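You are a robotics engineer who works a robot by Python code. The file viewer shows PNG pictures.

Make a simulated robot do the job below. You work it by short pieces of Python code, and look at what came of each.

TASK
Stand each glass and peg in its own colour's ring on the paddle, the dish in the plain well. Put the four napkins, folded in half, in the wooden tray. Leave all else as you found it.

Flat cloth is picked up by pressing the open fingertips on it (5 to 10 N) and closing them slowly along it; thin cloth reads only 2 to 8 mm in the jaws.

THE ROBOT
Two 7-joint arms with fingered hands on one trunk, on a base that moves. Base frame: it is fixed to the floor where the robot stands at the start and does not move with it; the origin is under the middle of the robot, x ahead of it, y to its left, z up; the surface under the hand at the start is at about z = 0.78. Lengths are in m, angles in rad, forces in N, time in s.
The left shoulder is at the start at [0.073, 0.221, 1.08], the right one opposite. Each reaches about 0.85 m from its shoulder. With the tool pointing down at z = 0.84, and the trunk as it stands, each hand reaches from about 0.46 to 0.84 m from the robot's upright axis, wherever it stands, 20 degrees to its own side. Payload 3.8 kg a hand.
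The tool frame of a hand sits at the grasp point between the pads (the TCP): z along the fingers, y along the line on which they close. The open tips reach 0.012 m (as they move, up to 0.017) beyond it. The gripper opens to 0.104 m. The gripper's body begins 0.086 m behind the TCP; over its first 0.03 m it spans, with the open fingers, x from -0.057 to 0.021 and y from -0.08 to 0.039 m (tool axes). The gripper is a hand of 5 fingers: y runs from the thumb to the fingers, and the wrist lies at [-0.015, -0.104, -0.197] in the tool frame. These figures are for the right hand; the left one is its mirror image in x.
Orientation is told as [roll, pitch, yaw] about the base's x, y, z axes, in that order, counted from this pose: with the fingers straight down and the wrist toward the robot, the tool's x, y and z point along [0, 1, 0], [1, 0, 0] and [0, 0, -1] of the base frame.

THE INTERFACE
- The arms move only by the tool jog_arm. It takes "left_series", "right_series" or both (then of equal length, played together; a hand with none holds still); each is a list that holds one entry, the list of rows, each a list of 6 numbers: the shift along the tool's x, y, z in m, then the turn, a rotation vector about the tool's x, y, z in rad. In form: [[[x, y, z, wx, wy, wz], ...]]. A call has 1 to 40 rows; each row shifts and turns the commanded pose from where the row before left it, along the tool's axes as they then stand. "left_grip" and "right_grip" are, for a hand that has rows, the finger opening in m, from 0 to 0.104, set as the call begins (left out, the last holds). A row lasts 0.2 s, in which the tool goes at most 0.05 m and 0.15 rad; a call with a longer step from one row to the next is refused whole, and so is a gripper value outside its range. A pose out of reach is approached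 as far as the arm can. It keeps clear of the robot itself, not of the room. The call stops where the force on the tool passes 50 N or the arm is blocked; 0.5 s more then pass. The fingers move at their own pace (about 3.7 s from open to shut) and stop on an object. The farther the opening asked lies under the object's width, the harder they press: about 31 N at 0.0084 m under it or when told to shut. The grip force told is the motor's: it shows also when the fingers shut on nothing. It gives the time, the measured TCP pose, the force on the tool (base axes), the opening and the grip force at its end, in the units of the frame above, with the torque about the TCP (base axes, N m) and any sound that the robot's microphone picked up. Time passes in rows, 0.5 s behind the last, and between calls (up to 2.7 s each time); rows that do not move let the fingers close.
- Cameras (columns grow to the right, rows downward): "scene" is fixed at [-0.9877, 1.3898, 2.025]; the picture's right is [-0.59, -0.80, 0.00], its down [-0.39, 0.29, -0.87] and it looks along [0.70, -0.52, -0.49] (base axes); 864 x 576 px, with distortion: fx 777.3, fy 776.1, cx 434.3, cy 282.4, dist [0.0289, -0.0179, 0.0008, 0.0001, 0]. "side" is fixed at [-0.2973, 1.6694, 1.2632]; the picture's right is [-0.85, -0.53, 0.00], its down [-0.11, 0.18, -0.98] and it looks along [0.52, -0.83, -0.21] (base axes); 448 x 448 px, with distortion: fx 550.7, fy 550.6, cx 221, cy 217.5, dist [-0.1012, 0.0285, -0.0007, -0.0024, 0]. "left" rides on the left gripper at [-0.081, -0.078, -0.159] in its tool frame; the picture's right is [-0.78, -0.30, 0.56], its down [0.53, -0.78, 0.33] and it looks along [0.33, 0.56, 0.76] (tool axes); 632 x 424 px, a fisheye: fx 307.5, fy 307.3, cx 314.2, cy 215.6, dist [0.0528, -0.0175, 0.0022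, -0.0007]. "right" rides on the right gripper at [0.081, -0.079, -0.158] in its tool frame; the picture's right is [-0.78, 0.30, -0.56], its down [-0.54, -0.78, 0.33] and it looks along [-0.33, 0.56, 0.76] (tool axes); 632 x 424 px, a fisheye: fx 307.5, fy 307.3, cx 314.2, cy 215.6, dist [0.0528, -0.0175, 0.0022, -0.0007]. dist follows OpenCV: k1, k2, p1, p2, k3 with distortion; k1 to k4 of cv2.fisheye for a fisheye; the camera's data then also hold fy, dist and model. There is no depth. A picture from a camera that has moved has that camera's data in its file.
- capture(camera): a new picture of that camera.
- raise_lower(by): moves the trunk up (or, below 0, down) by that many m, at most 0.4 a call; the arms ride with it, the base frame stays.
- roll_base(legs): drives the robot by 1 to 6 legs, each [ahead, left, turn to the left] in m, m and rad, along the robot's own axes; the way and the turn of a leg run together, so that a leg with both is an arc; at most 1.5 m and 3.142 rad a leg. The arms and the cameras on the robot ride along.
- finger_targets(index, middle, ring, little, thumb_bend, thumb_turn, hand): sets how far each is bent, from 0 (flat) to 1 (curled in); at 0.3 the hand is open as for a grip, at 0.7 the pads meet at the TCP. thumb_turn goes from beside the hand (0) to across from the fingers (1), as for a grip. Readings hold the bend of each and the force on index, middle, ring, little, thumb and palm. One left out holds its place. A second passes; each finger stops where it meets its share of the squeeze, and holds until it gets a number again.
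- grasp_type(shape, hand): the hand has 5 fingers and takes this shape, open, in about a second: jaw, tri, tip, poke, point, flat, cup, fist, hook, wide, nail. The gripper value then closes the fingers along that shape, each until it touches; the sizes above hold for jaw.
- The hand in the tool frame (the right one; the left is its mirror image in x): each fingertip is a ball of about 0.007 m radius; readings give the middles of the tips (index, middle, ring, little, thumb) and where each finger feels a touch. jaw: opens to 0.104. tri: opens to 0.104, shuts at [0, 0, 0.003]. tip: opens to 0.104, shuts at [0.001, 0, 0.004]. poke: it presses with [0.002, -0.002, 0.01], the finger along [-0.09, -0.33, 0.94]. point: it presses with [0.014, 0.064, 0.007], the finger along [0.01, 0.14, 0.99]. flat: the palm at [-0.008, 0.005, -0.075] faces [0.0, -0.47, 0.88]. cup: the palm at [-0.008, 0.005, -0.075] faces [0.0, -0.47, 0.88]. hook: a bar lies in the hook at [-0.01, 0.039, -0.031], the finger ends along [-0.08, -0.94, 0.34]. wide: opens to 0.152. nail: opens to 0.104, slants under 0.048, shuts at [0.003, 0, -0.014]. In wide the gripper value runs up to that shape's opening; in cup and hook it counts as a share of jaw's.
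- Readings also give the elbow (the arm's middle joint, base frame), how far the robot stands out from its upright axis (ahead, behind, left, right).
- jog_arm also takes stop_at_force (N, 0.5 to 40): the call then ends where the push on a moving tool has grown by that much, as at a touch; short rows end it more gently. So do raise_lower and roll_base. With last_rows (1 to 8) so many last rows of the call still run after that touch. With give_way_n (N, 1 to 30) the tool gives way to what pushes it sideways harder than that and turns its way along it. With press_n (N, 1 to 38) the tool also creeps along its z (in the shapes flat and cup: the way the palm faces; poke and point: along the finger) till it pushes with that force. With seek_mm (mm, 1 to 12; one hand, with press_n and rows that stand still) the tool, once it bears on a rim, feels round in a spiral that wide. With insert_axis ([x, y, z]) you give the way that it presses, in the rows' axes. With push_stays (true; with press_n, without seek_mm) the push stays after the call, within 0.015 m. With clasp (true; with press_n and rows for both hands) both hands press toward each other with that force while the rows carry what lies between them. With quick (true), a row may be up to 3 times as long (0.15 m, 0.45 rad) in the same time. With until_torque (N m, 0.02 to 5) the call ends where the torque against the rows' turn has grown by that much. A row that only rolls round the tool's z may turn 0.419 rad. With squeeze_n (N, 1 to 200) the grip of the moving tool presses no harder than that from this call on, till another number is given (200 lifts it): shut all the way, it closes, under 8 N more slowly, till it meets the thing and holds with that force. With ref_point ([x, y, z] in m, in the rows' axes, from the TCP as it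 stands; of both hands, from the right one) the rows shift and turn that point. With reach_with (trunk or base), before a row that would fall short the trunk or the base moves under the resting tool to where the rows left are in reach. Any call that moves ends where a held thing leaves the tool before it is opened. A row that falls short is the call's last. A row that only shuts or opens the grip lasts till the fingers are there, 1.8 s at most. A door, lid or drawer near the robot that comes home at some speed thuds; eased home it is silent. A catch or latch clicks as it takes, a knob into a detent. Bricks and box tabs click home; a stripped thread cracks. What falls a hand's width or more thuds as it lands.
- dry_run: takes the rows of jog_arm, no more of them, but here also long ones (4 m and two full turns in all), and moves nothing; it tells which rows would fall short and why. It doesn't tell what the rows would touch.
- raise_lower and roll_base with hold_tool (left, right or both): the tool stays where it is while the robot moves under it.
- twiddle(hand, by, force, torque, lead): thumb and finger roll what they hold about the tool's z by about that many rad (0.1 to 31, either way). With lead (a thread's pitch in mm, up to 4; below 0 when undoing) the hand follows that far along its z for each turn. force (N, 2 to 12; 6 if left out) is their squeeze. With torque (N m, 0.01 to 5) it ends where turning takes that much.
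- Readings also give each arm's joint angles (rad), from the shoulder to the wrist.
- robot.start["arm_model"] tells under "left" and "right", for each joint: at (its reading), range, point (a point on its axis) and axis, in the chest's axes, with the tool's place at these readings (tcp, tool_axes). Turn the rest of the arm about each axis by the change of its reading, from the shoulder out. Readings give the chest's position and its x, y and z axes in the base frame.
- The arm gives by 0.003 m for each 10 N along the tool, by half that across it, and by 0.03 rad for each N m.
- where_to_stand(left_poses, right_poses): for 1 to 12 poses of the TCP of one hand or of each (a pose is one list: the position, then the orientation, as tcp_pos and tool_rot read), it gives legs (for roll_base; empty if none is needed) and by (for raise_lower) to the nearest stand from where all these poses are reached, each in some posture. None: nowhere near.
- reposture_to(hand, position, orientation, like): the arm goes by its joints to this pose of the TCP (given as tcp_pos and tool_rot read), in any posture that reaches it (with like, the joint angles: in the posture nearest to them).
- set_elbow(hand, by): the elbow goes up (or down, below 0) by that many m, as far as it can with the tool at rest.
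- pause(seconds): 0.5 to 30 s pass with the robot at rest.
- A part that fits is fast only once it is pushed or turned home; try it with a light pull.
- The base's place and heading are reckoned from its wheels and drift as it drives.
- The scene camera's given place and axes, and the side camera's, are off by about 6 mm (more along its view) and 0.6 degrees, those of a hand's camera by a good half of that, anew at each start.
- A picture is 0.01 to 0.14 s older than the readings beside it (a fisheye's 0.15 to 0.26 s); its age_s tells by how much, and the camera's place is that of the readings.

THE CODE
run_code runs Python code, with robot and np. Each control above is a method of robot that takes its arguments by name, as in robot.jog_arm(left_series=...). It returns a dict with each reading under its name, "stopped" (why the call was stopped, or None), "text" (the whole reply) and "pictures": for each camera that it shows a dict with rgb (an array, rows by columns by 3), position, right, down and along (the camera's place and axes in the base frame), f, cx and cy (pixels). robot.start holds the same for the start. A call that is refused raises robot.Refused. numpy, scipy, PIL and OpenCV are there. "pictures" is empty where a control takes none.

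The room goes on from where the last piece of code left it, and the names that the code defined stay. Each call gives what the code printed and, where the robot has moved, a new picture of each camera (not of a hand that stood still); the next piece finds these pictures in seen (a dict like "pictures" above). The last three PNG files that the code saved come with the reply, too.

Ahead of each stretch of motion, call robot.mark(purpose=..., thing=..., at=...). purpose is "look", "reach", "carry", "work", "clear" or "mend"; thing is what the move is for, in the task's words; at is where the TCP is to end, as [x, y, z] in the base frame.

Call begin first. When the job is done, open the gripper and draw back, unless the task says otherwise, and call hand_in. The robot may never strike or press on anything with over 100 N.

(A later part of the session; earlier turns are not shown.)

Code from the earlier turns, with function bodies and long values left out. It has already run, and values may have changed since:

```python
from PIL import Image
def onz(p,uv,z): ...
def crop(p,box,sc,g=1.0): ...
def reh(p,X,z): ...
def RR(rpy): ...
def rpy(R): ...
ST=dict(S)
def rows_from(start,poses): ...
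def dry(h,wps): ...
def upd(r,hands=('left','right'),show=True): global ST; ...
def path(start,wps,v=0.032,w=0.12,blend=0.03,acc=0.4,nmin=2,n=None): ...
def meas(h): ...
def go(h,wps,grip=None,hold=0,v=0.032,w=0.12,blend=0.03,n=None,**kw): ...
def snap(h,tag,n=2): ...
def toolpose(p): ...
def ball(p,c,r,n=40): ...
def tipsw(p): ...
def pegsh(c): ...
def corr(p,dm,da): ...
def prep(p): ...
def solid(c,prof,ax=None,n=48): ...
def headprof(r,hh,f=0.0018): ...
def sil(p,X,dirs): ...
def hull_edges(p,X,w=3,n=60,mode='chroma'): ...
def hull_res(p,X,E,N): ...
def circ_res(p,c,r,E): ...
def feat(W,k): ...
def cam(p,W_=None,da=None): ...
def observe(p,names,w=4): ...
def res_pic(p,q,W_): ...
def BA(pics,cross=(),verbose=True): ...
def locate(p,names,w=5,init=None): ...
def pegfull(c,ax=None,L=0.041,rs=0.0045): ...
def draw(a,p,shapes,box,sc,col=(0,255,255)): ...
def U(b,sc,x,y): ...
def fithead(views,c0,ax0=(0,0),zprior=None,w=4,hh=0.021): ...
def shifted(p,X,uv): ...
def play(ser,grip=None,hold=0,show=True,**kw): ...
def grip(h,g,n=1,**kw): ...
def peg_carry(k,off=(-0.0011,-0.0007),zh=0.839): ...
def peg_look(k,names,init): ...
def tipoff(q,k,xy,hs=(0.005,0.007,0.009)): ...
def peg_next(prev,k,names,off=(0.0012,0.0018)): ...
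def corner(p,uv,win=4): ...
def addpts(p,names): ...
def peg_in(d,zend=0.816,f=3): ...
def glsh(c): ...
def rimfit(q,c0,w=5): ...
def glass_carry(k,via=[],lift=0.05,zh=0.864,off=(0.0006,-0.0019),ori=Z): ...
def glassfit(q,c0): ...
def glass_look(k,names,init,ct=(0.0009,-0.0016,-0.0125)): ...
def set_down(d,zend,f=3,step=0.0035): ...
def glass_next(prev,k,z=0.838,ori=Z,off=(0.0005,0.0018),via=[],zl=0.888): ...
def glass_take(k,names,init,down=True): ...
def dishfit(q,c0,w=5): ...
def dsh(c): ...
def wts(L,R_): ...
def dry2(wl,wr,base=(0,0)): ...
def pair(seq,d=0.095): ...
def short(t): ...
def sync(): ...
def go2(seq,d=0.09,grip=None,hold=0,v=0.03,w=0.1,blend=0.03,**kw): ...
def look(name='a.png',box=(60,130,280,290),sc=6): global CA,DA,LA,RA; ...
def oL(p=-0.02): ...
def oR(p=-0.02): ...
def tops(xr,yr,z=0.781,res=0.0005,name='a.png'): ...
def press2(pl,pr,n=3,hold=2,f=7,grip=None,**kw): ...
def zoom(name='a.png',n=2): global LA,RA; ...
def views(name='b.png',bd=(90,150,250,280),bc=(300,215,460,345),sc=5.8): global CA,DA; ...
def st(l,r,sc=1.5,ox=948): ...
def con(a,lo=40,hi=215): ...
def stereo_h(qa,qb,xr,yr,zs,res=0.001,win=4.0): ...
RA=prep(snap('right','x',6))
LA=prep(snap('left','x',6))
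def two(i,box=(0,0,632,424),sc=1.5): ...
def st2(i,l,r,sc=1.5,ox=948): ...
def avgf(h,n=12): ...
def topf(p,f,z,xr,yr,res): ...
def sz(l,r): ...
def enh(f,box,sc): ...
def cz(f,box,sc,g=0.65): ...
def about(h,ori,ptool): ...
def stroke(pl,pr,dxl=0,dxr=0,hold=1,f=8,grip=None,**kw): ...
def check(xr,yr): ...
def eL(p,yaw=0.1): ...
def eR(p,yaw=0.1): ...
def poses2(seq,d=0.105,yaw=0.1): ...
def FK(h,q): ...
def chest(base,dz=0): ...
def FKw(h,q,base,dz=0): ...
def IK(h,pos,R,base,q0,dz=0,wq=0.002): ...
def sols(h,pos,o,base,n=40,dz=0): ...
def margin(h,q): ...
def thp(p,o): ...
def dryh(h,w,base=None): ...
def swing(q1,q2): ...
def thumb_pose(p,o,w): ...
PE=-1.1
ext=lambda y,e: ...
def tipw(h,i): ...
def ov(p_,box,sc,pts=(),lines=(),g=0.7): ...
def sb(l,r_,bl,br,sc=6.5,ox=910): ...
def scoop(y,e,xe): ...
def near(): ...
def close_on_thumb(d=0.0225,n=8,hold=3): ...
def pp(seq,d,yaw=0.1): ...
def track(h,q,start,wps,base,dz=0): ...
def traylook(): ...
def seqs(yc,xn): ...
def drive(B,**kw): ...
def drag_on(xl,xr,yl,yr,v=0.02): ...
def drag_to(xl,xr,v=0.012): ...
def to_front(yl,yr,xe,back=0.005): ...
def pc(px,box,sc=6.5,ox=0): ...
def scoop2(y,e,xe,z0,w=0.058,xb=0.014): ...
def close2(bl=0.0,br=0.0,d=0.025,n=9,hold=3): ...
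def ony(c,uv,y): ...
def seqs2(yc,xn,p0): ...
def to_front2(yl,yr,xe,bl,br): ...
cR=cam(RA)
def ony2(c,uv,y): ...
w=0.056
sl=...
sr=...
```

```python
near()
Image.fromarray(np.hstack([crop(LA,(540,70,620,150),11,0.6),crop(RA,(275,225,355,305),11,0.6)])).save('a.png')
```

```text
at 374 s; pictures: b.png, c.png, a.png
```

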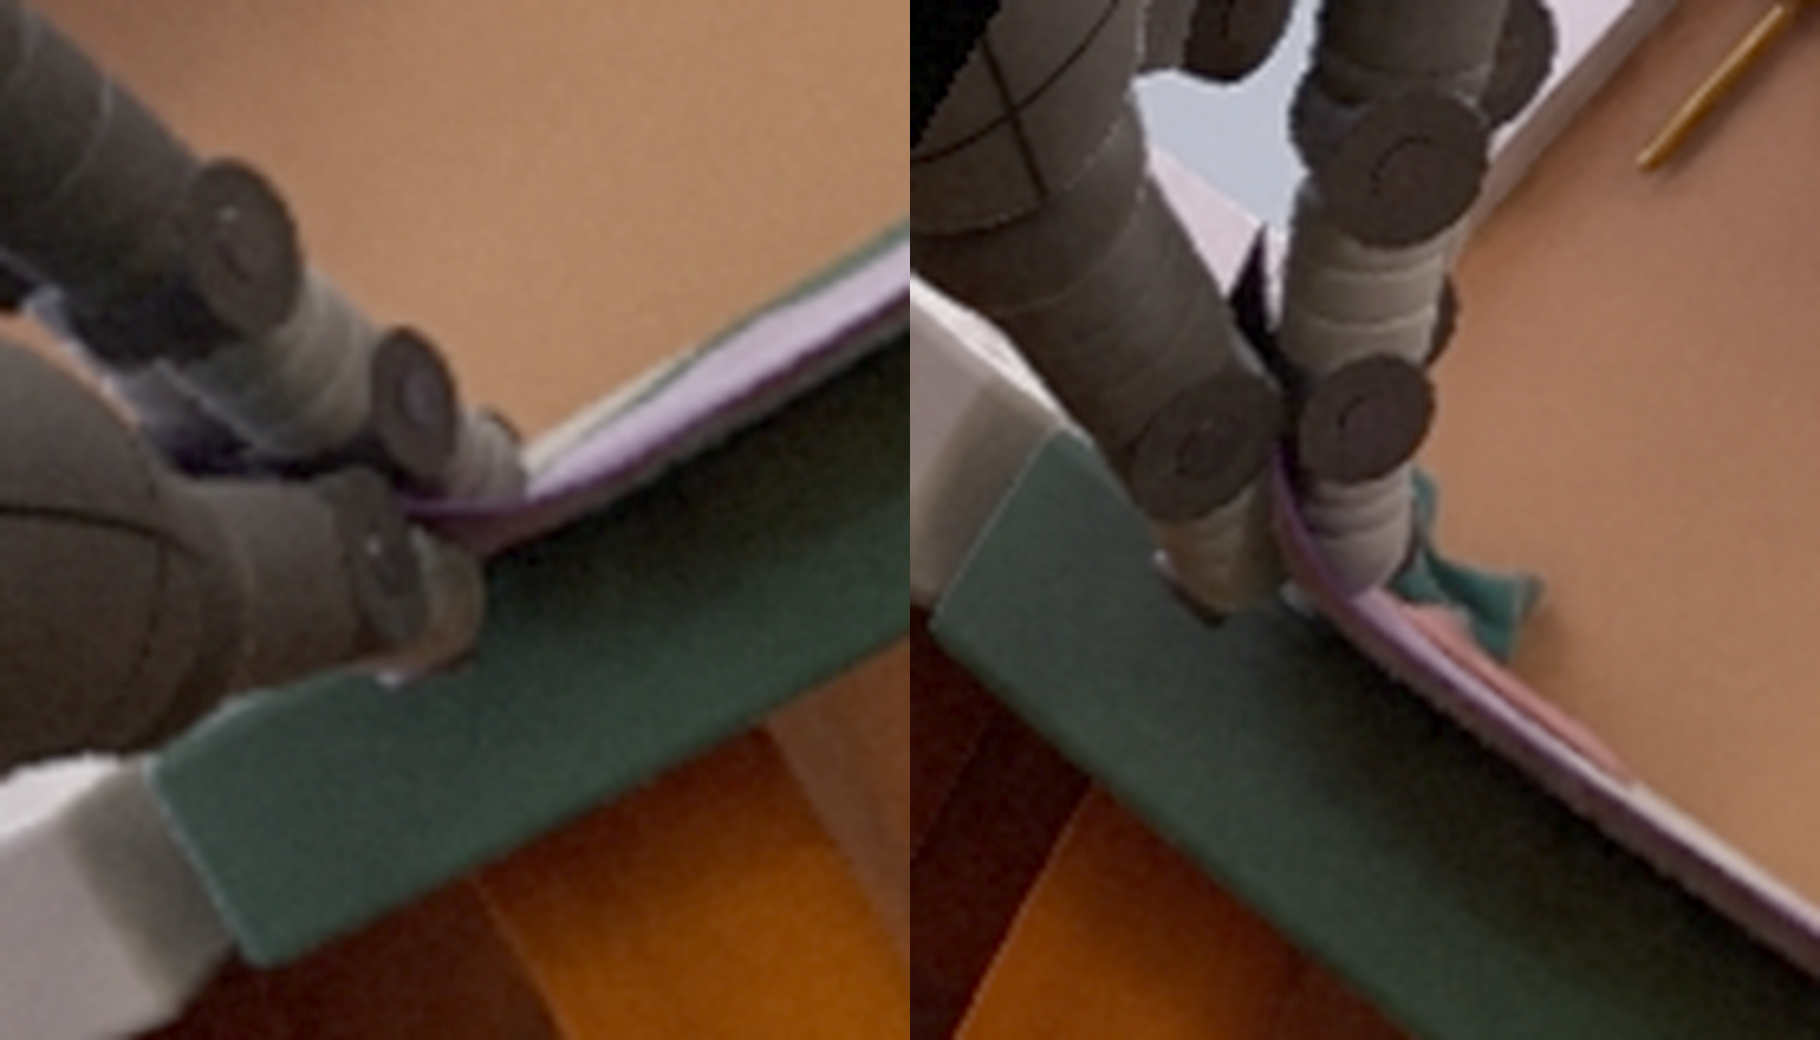

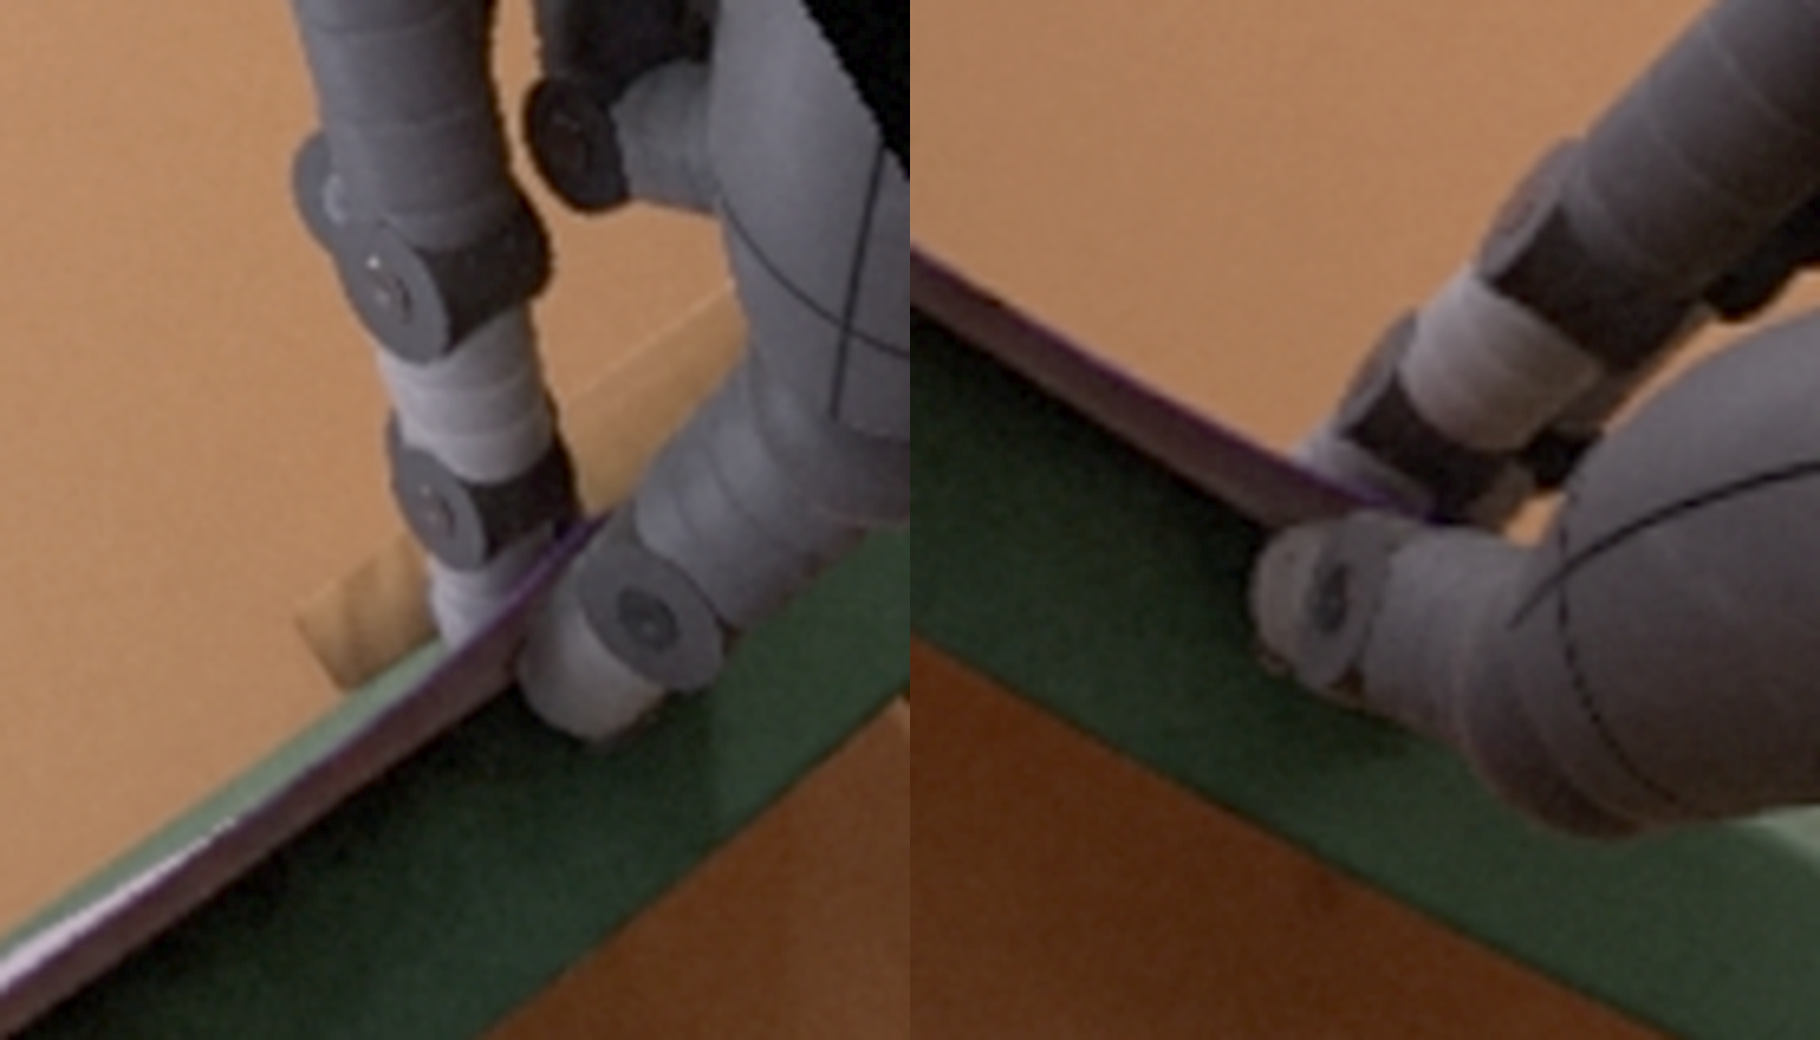

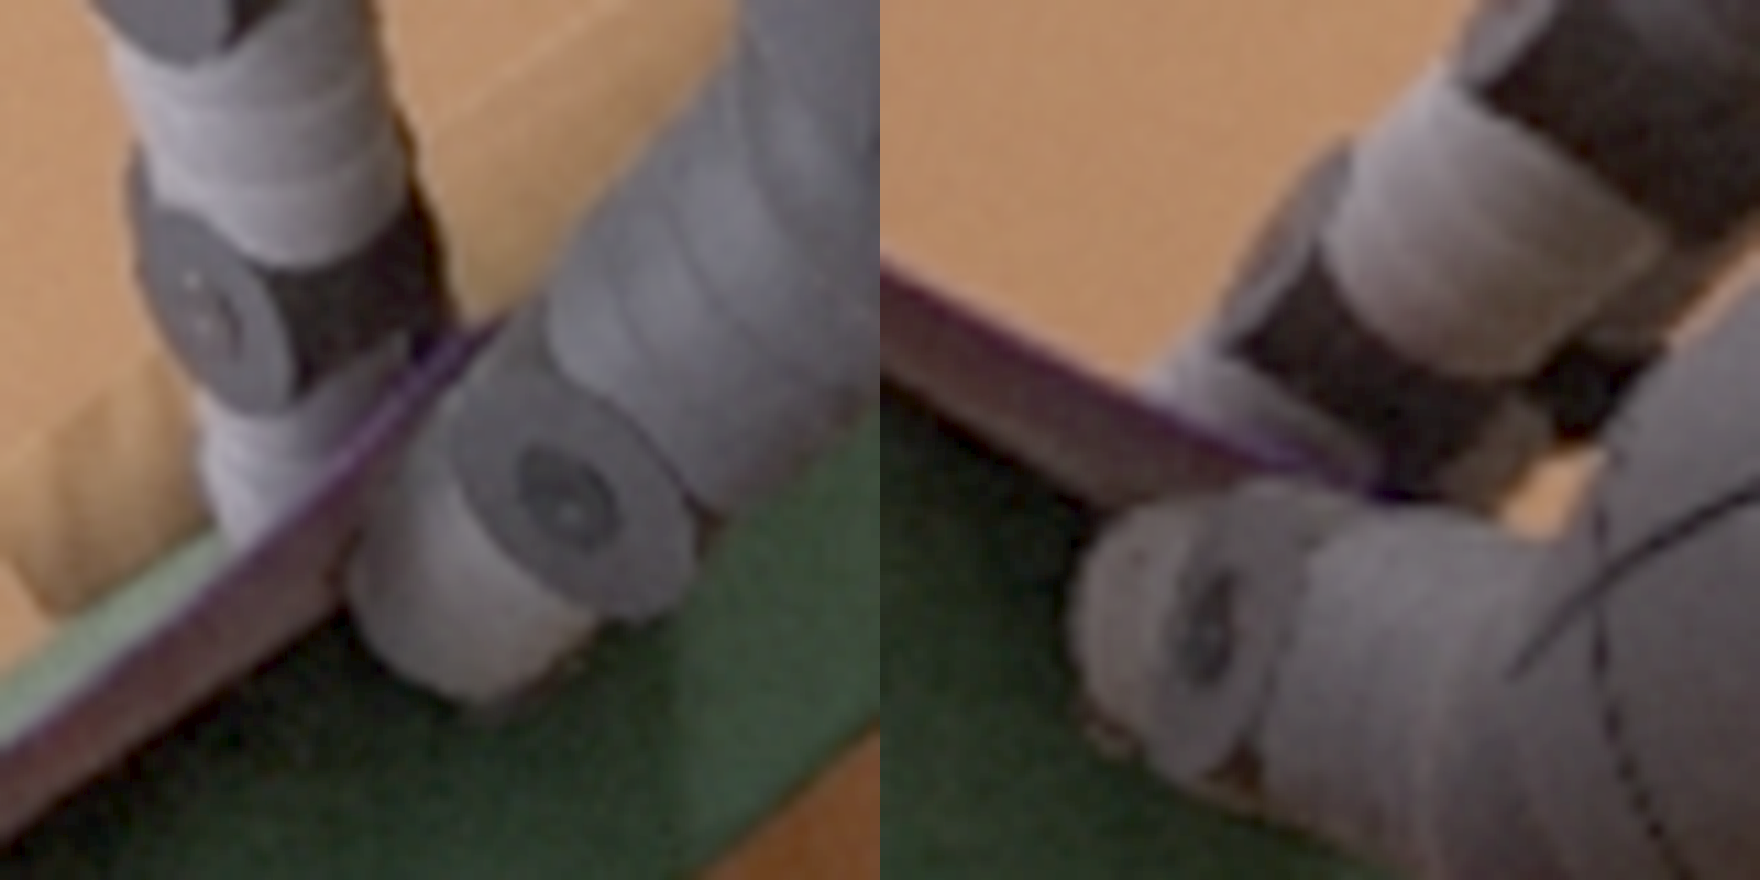

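```python
DD=0.1022
robot.mark(purpose='carry',thing='purple napkin',at=[0.805,0.107,0.83])
wl,wr=pp([(0.323,0.5915,0.80,-1.1),(0.330,0.5915,0.825,-1.05),(0.345,0.5915,0.86,-0.96)],DD)
wr[0]=(np.array(wr[0][0])+[0.003,0,0],wr[0][1])
r=go2((wl,wr),v=0.016,blend=0.01)
for h in ('left','right'): print([r[h+'_fingertips'][i] for i in (0,1,4)])
LA=prep(r['pictures']['left']) if 'left' in r.get('pictures',{}) else LA
RA=prep(r['pictures']['right']) if 'right' in r.get('pictures',{}) else RA
print(list(r.get('pictures',{})))
```

```text
left t 375.9 pos [0.3446, 0.6934, 0.8591] rot [0.0, -0.955, -0.105] F [0.3, -1.2, 0.1] T [-0.01, 0.04, -0.04] w 0.0 gf 20.0 ff [0.1, 0.0, 0.0, 0.0, 0.0, 0.0]
right t 375.9 pos [0.344, 0.4893, 0.8608] rot [-0.002, -0.967, 0.1] F [0.6, 1.1, -0.1] T [0.02, 0.01, 0.02] w 0.0 gf 19.8 ff [0.1, 0.1, 0.1, 0.0, 0.1, 0.1]
   err mm [-0.4 -0.3 -0.9] rot [ 0.001  0.005 -0.005]
   err mm [-1.   0.   0.8] rot [-0.    -0.007 -0.002]
[[-0.0098, 0.0016, 0.0043], [0.0073, 0.0061, 0.007], [0.0002, -0.0065, 0.0039]]
[[0.0019, 0.0022, 0.0034], [-0.0084, 0.0009, 0.0043], [0.0003, -0.0085, 0.0042]]
[]
at 376 s; pictures: scene, right, left, side
```

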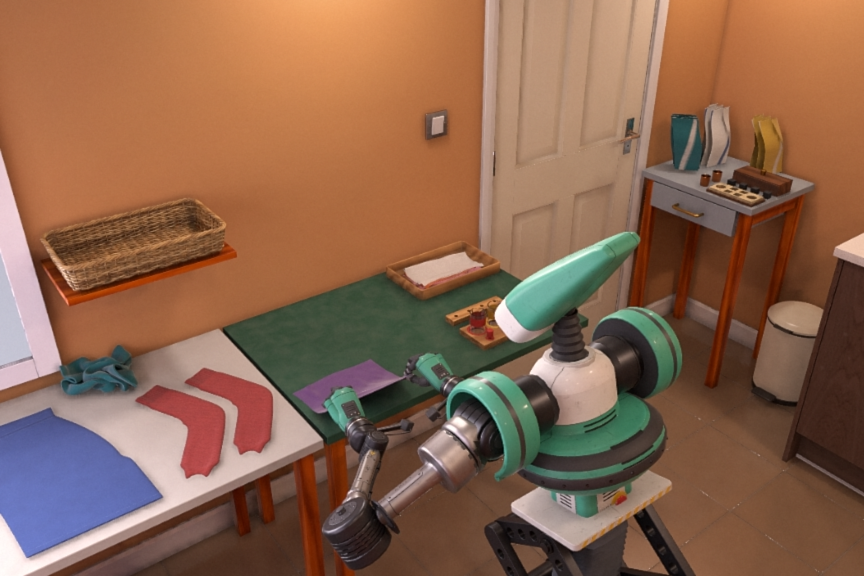

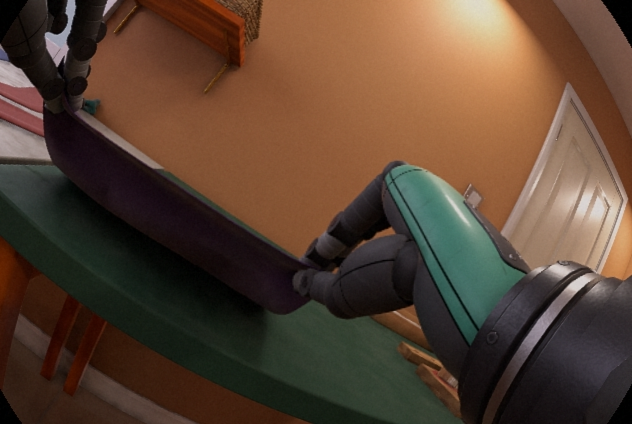

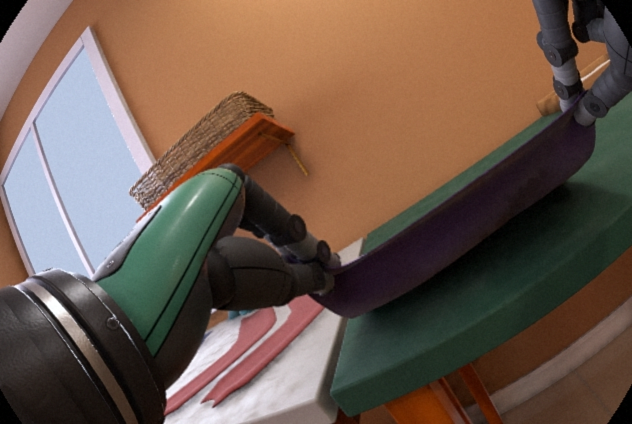

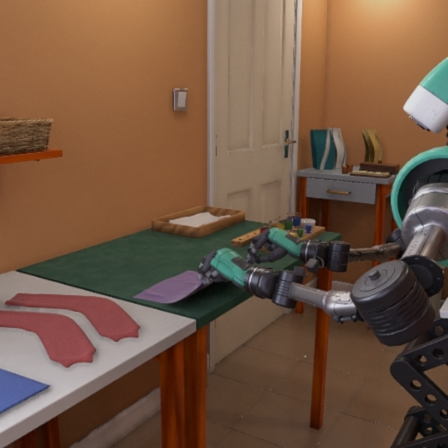

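```python
DD=0.1012
r=go2(pp([(0.385,0.5915,0.94,-0.75),(0.43,0.578,1.035,-0.5),(0.44,0.545,1.082,-0.45)],DD),v=0.024)
print(ST['left_elbow'],ST['right_elbow'])
for h in ('left','right'): print([r[h+'_fingertips'][i] for i in (0,1,4)])
```

```text
left t 382.5 pos [0.4396, 0.6453, 1.0819] rot [0.002, -0.451, -0.108] F [0.1, -0.8, -0.4] T [-0.01, -0.04, 0.02] w 0.0 gf 20.4 ff [0.0, 0.1, 0.0, 0.0, 0.1, 0.0]
right t 382.5 pos [0.4382, 0.4434, 1.0831] rot [-0.003, -0.457, 0.098] F [0.5, 0.7, -0.7] T [0.0, -0.04, -0.03] w 0.0 gf 20.3 ff [0.0, 0.0, 0.1, 0.0, 0.0, 0.0]
   err mm [-0.4 -0.9 -0.1] rot [ 0.002 -0.001 -0.007]
   err mm [-1.8 -0.4  1.1] rot [-0.002 -0.007 -0.003]
[0.0599, 0.857, 1.0249] [0.144, 0.1749, 1.0162]
[[-0.0098, 0.0016, 0.0043], [0.0073, 0.0061, 0.007], [0.0002, -0.0065, 0.0039]]
[[0.0019, 0.0032, 0.0043], [-0.0091, -0.0006, 0.0045], [-0.0006, -0.0093, 0.0037]]
at 383 s; pictures: scene, right, left, side
```

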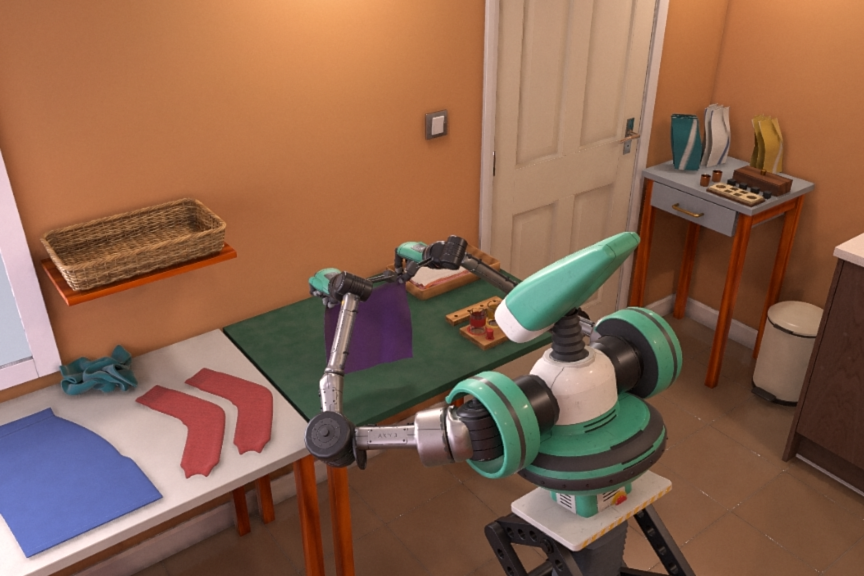

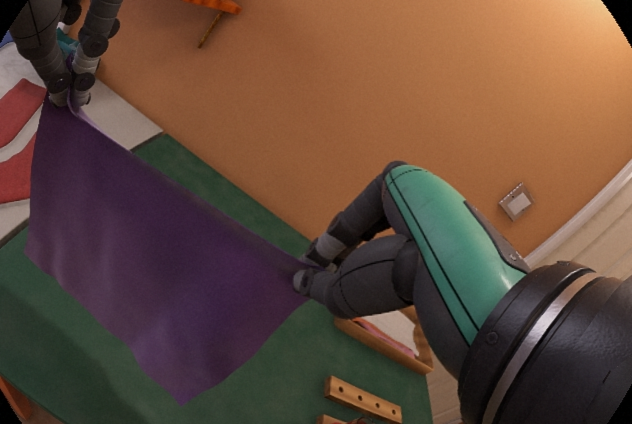

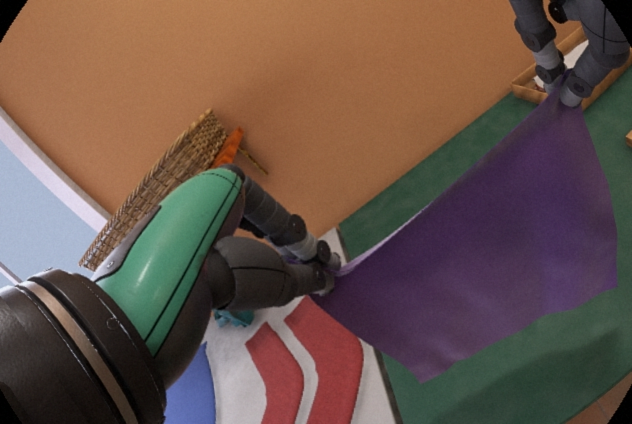

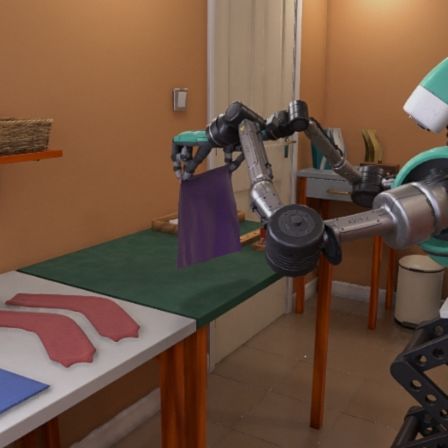

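```python
r=drive((0.0955,0.121))
if not r['stopped']:
    r=go2(pp([(0.73,0.07,1.083,-0.45),(0.73,0.012,1.082,-0.45)],DD),v=0.022)
print(ST['left_elbow'],ST['right_elbow'])
for h in ('left','right'): print([r[h+'_fingertips'][i] for i in (0,1,4)])
look();views('b.png',bd=(110,110,270,260),bc=(350,170,510,320),sc=5.8)
```

```text
left t 389.4 pos [0.747, 0.3262, 1.082] rot [0.0, -0.452, -0.119] F [0.3, -1.0, 0.5] T [0.03, 0.08, 0.03] w 0.0 gf 20.8 ff [0.0, 0.0, 0.0, 0.0, 0.1, 0.0]
right t 389.4 pos [0.7428, 0.1243, 1.0832] rot [-0.005, -0.457, 0.086] F [0.0, 0.3, -0.3] T [0.04, -0.04, 0.03] w 0.0 gf 20.2 ff [0.0, 0.0, 0.0, 0.1, 0.0, 0.0]
[0.0931, 0.1152, -0.014] [0.3702, 0.541, 1.025] [0.446, -0.141, 1.0159]
left t 392.4 pos [0.7304, 0.1118, 1.0813] rot [-0.002, -0.45, -0.103] F [0.3, -0.4, 0.1] T [-0.03, 0.04, -0.03] w 0.0 gf 20.0 ff [0.1, 0.0, 0.0, 0.0, 0.0, 0.0]
right t 392.4 pos [0.7301, -0.0894, 1.0813] rot [-0.004, -0.447, 0.103] F [0.2, 0.3, -0.2] T [0.03, 0.01, 0.02] w 0.0 gf 20.0 ff [0.1, 0.0, 0.0, 0.0, 0.0, 0.0]
   err mm [ 0.4 -1.4 -0.7] rot [-0.002  0.    -0.004]
   err mm [ 0.1 -0.2 -0.7] rot [-0.004  0.003  0.001]
[0.451, 0.4049, 1.0389] [0.379, -0.28, 0.9841]
[[-0.0098, 0.0016, 0.0043], [0.0073, 0.0061, 0.007], [0.0002, -0.0065, 0.0039]]
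[[0.0019, 0.0032, 0.0043], [-0.0091, -0.0006, 0.0045], [-0.0006, -0.0093, 0.0037]]
at 397 s; pictures: scene, right, left, side, a.png, b.png
```

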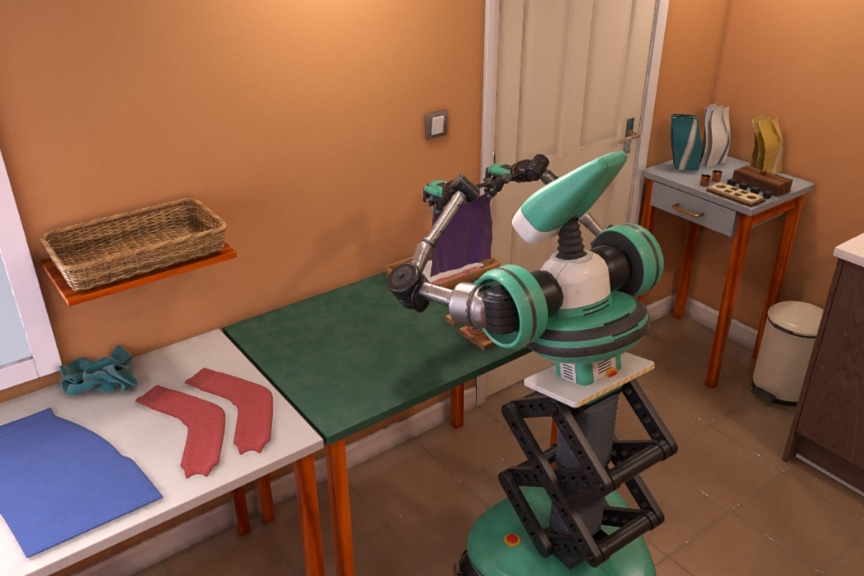

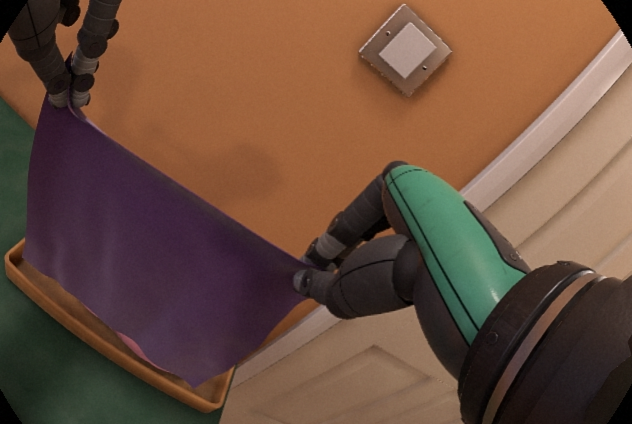

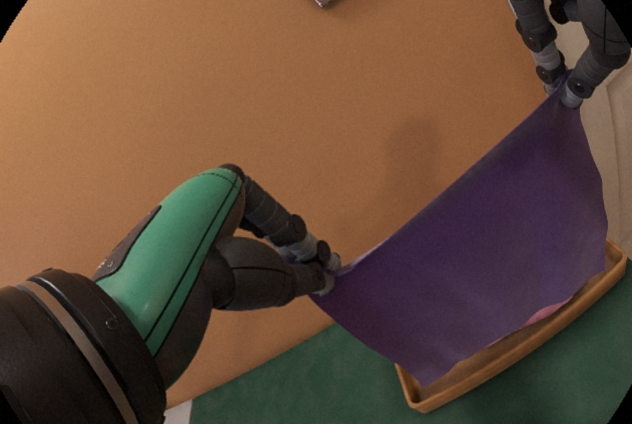

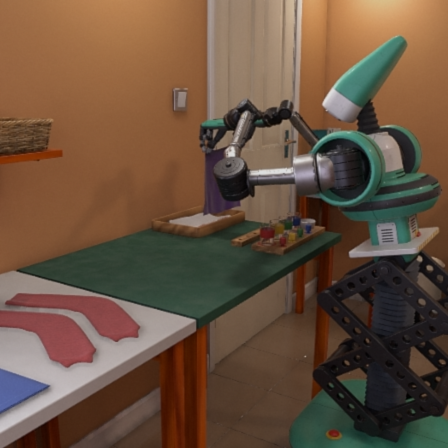

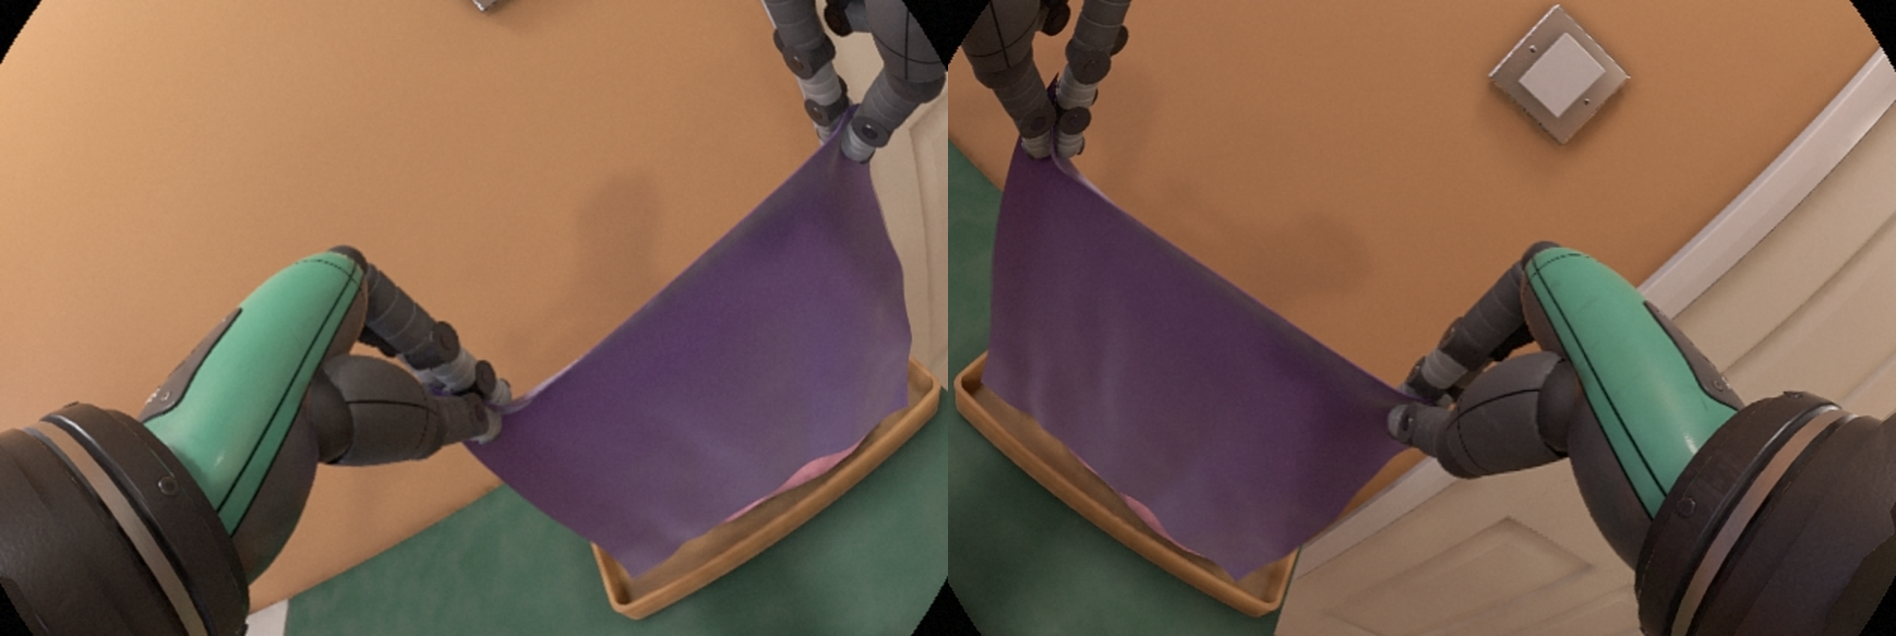

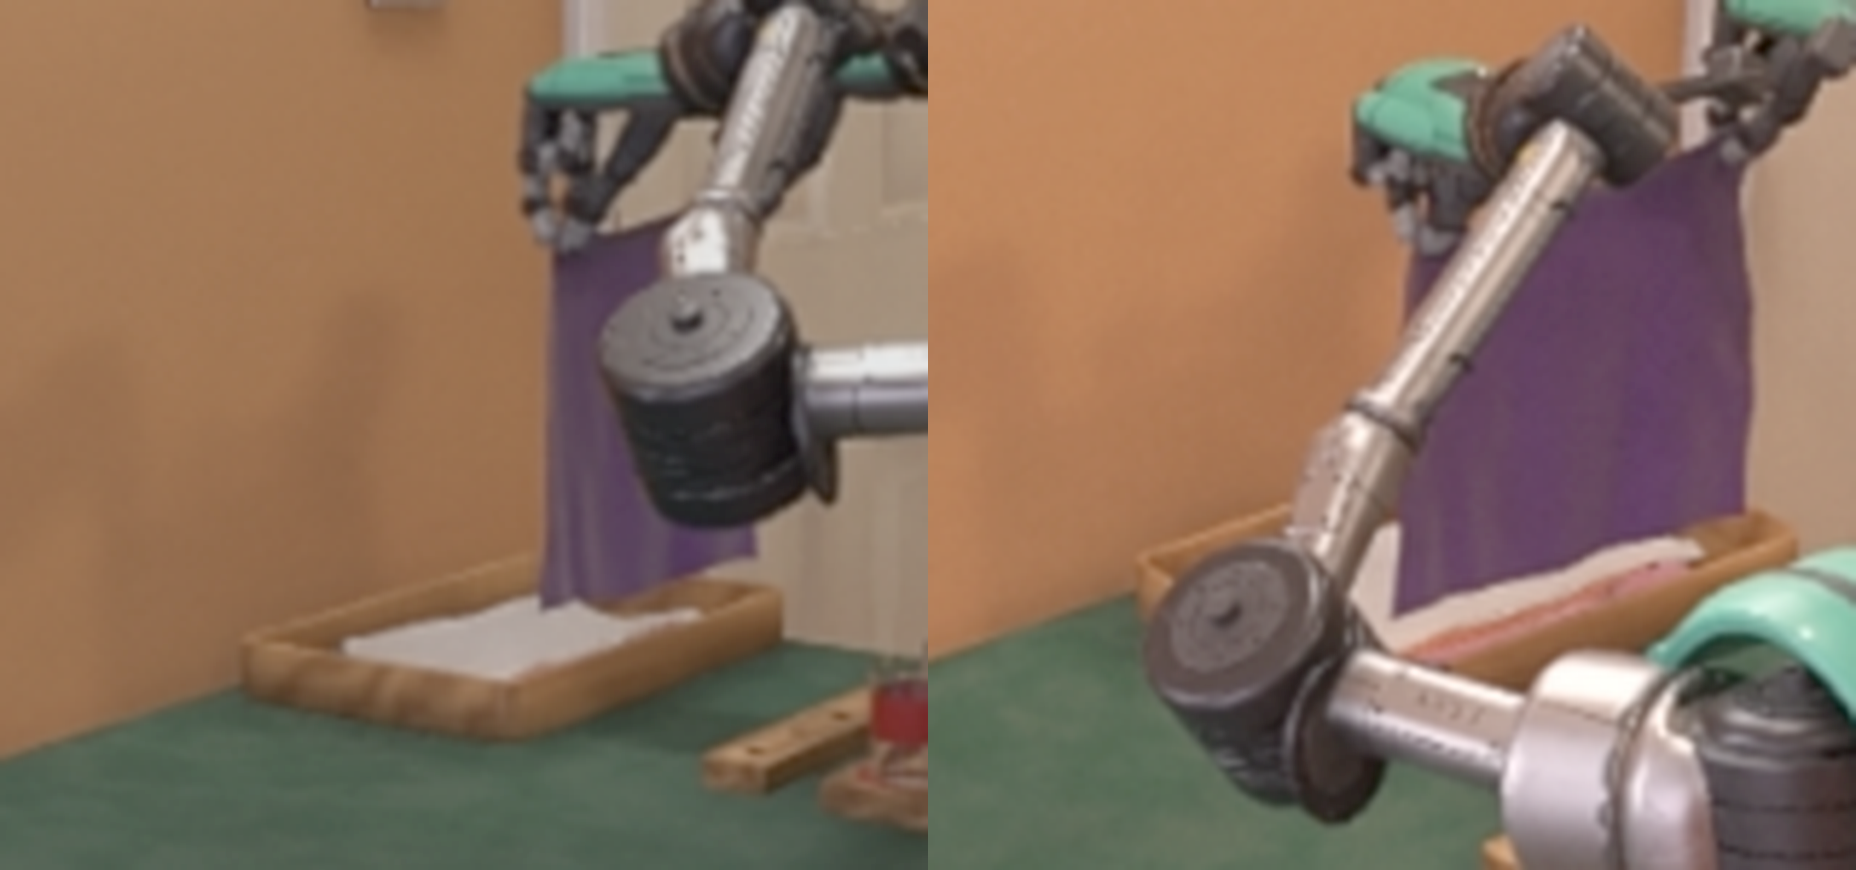

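```python
print('hem L',st((633,578),(983,383)))
print('hem R',st((905,406),(1237,580)))
print('held R corner',st((855,103),(1437,402)))
print('held L corner',st((430,385),(1057,76)))
tops((0.68,0.92),(-0.19,0.21),0.84,0.0004,'c.png')
tops((0.68,0.92),(-0.19,0.21),0.815,0.0004,'b.png')
```

```text
hem L (array([0.742 , 0.142 , 0.8373]), [array([0.2, 0.3]), array([ 0.2, -0.3])])
hem R (array([ 0.7358, -0.1133,  0.8258]), [array([-0.1, -0.2]), array([-0.1,  0.2])])
held R corner (array([ 0.7263, -0.094 ,  1.0912]), [array([-1.6, -2.1]), array([-1.5,  2.1])])
held L corner (array([0.7361, 0.1191, 1.0987]), [array([-0.6, -0.8]), array([-0.6,  0.8])])
at 397 s; pictures: c.png, b.png
```

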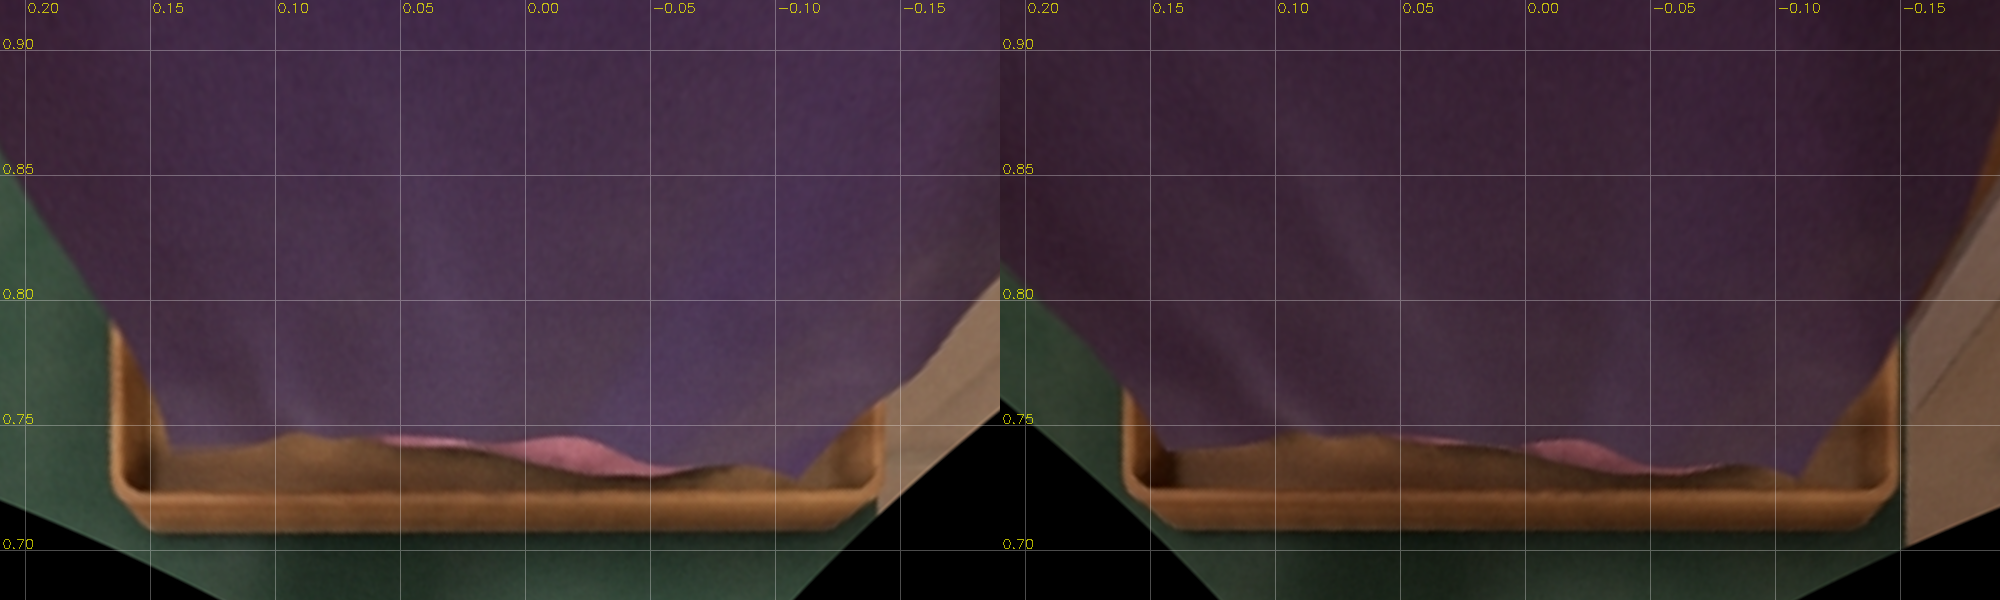

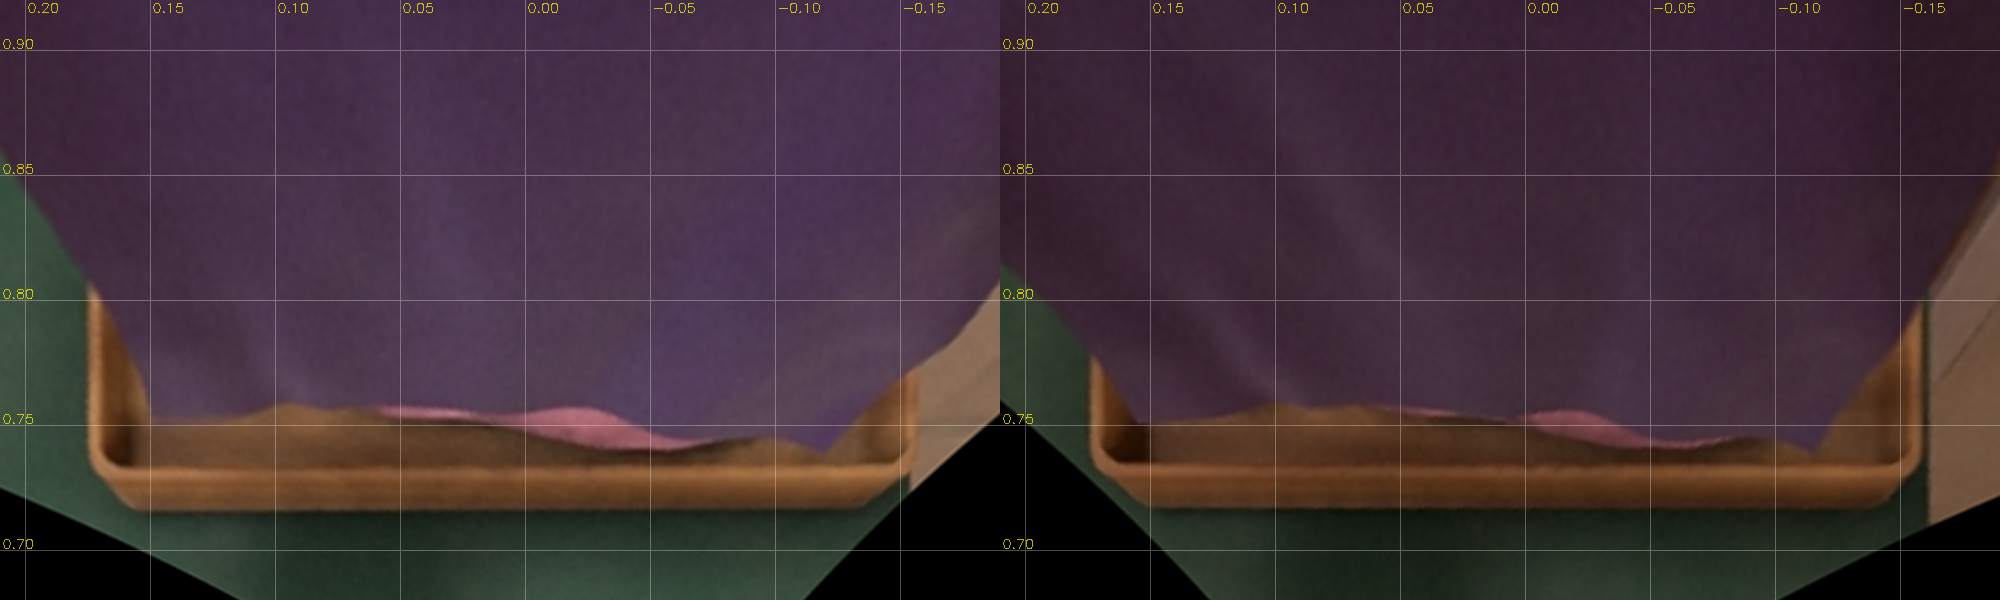

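```python
wl,wr=pp([(0.743,.014,1.074,-.45),(0.758,.015,1.050,-.44),(0.791,.014,1.032,-.43),(0.831,.013,.999,-.42),(0.866,.012,.963,-.41),(0.896,.010,.921,-.4)],DD)
wr=[(np.array(p)+[0.003,0,0.009],o) for p,o in wr]
r=go2((wl,wr),v=0.013,blend=0.012)
print(ST['left_elbow'],ST['right_elbow'])
traylook()
```

```text
left t 405.3 pos [0.8963, 0.1107, 0.9207] rot [0.0, -0.401, -0.101] F [0.3, -1.2, 0.6] T [-0.01, 0.09, -0.02] w 0.0 gf 19.8 ff [0.0, 0.0, 0.0, 0.0, 0.0, 0.0]
right t 405.3 pos [0.8991, -0.0911, 0.93] rot [0.002, -0.405, 0.103] F [0.2, 1.2, -0.2] T [0.01, -0.01, -0.01] w 0.0 gf 19.7 ff [0.0, 0.0, 0.0, 0.0, 0.0, 0.1]
   err mm [ 0.3 -0.5 -0.3] rot [-0.    -0.001 -0.001]
   err mm [0.1 0.1 0. ] rot [ 0.002 -0.005  0.004]
[0.4549, 0.326, 1.0159] [0.4213, -0.202, 0.9788]
at 410 s; pictures: scene, right, left, side, a.png, b.png, c.png
```

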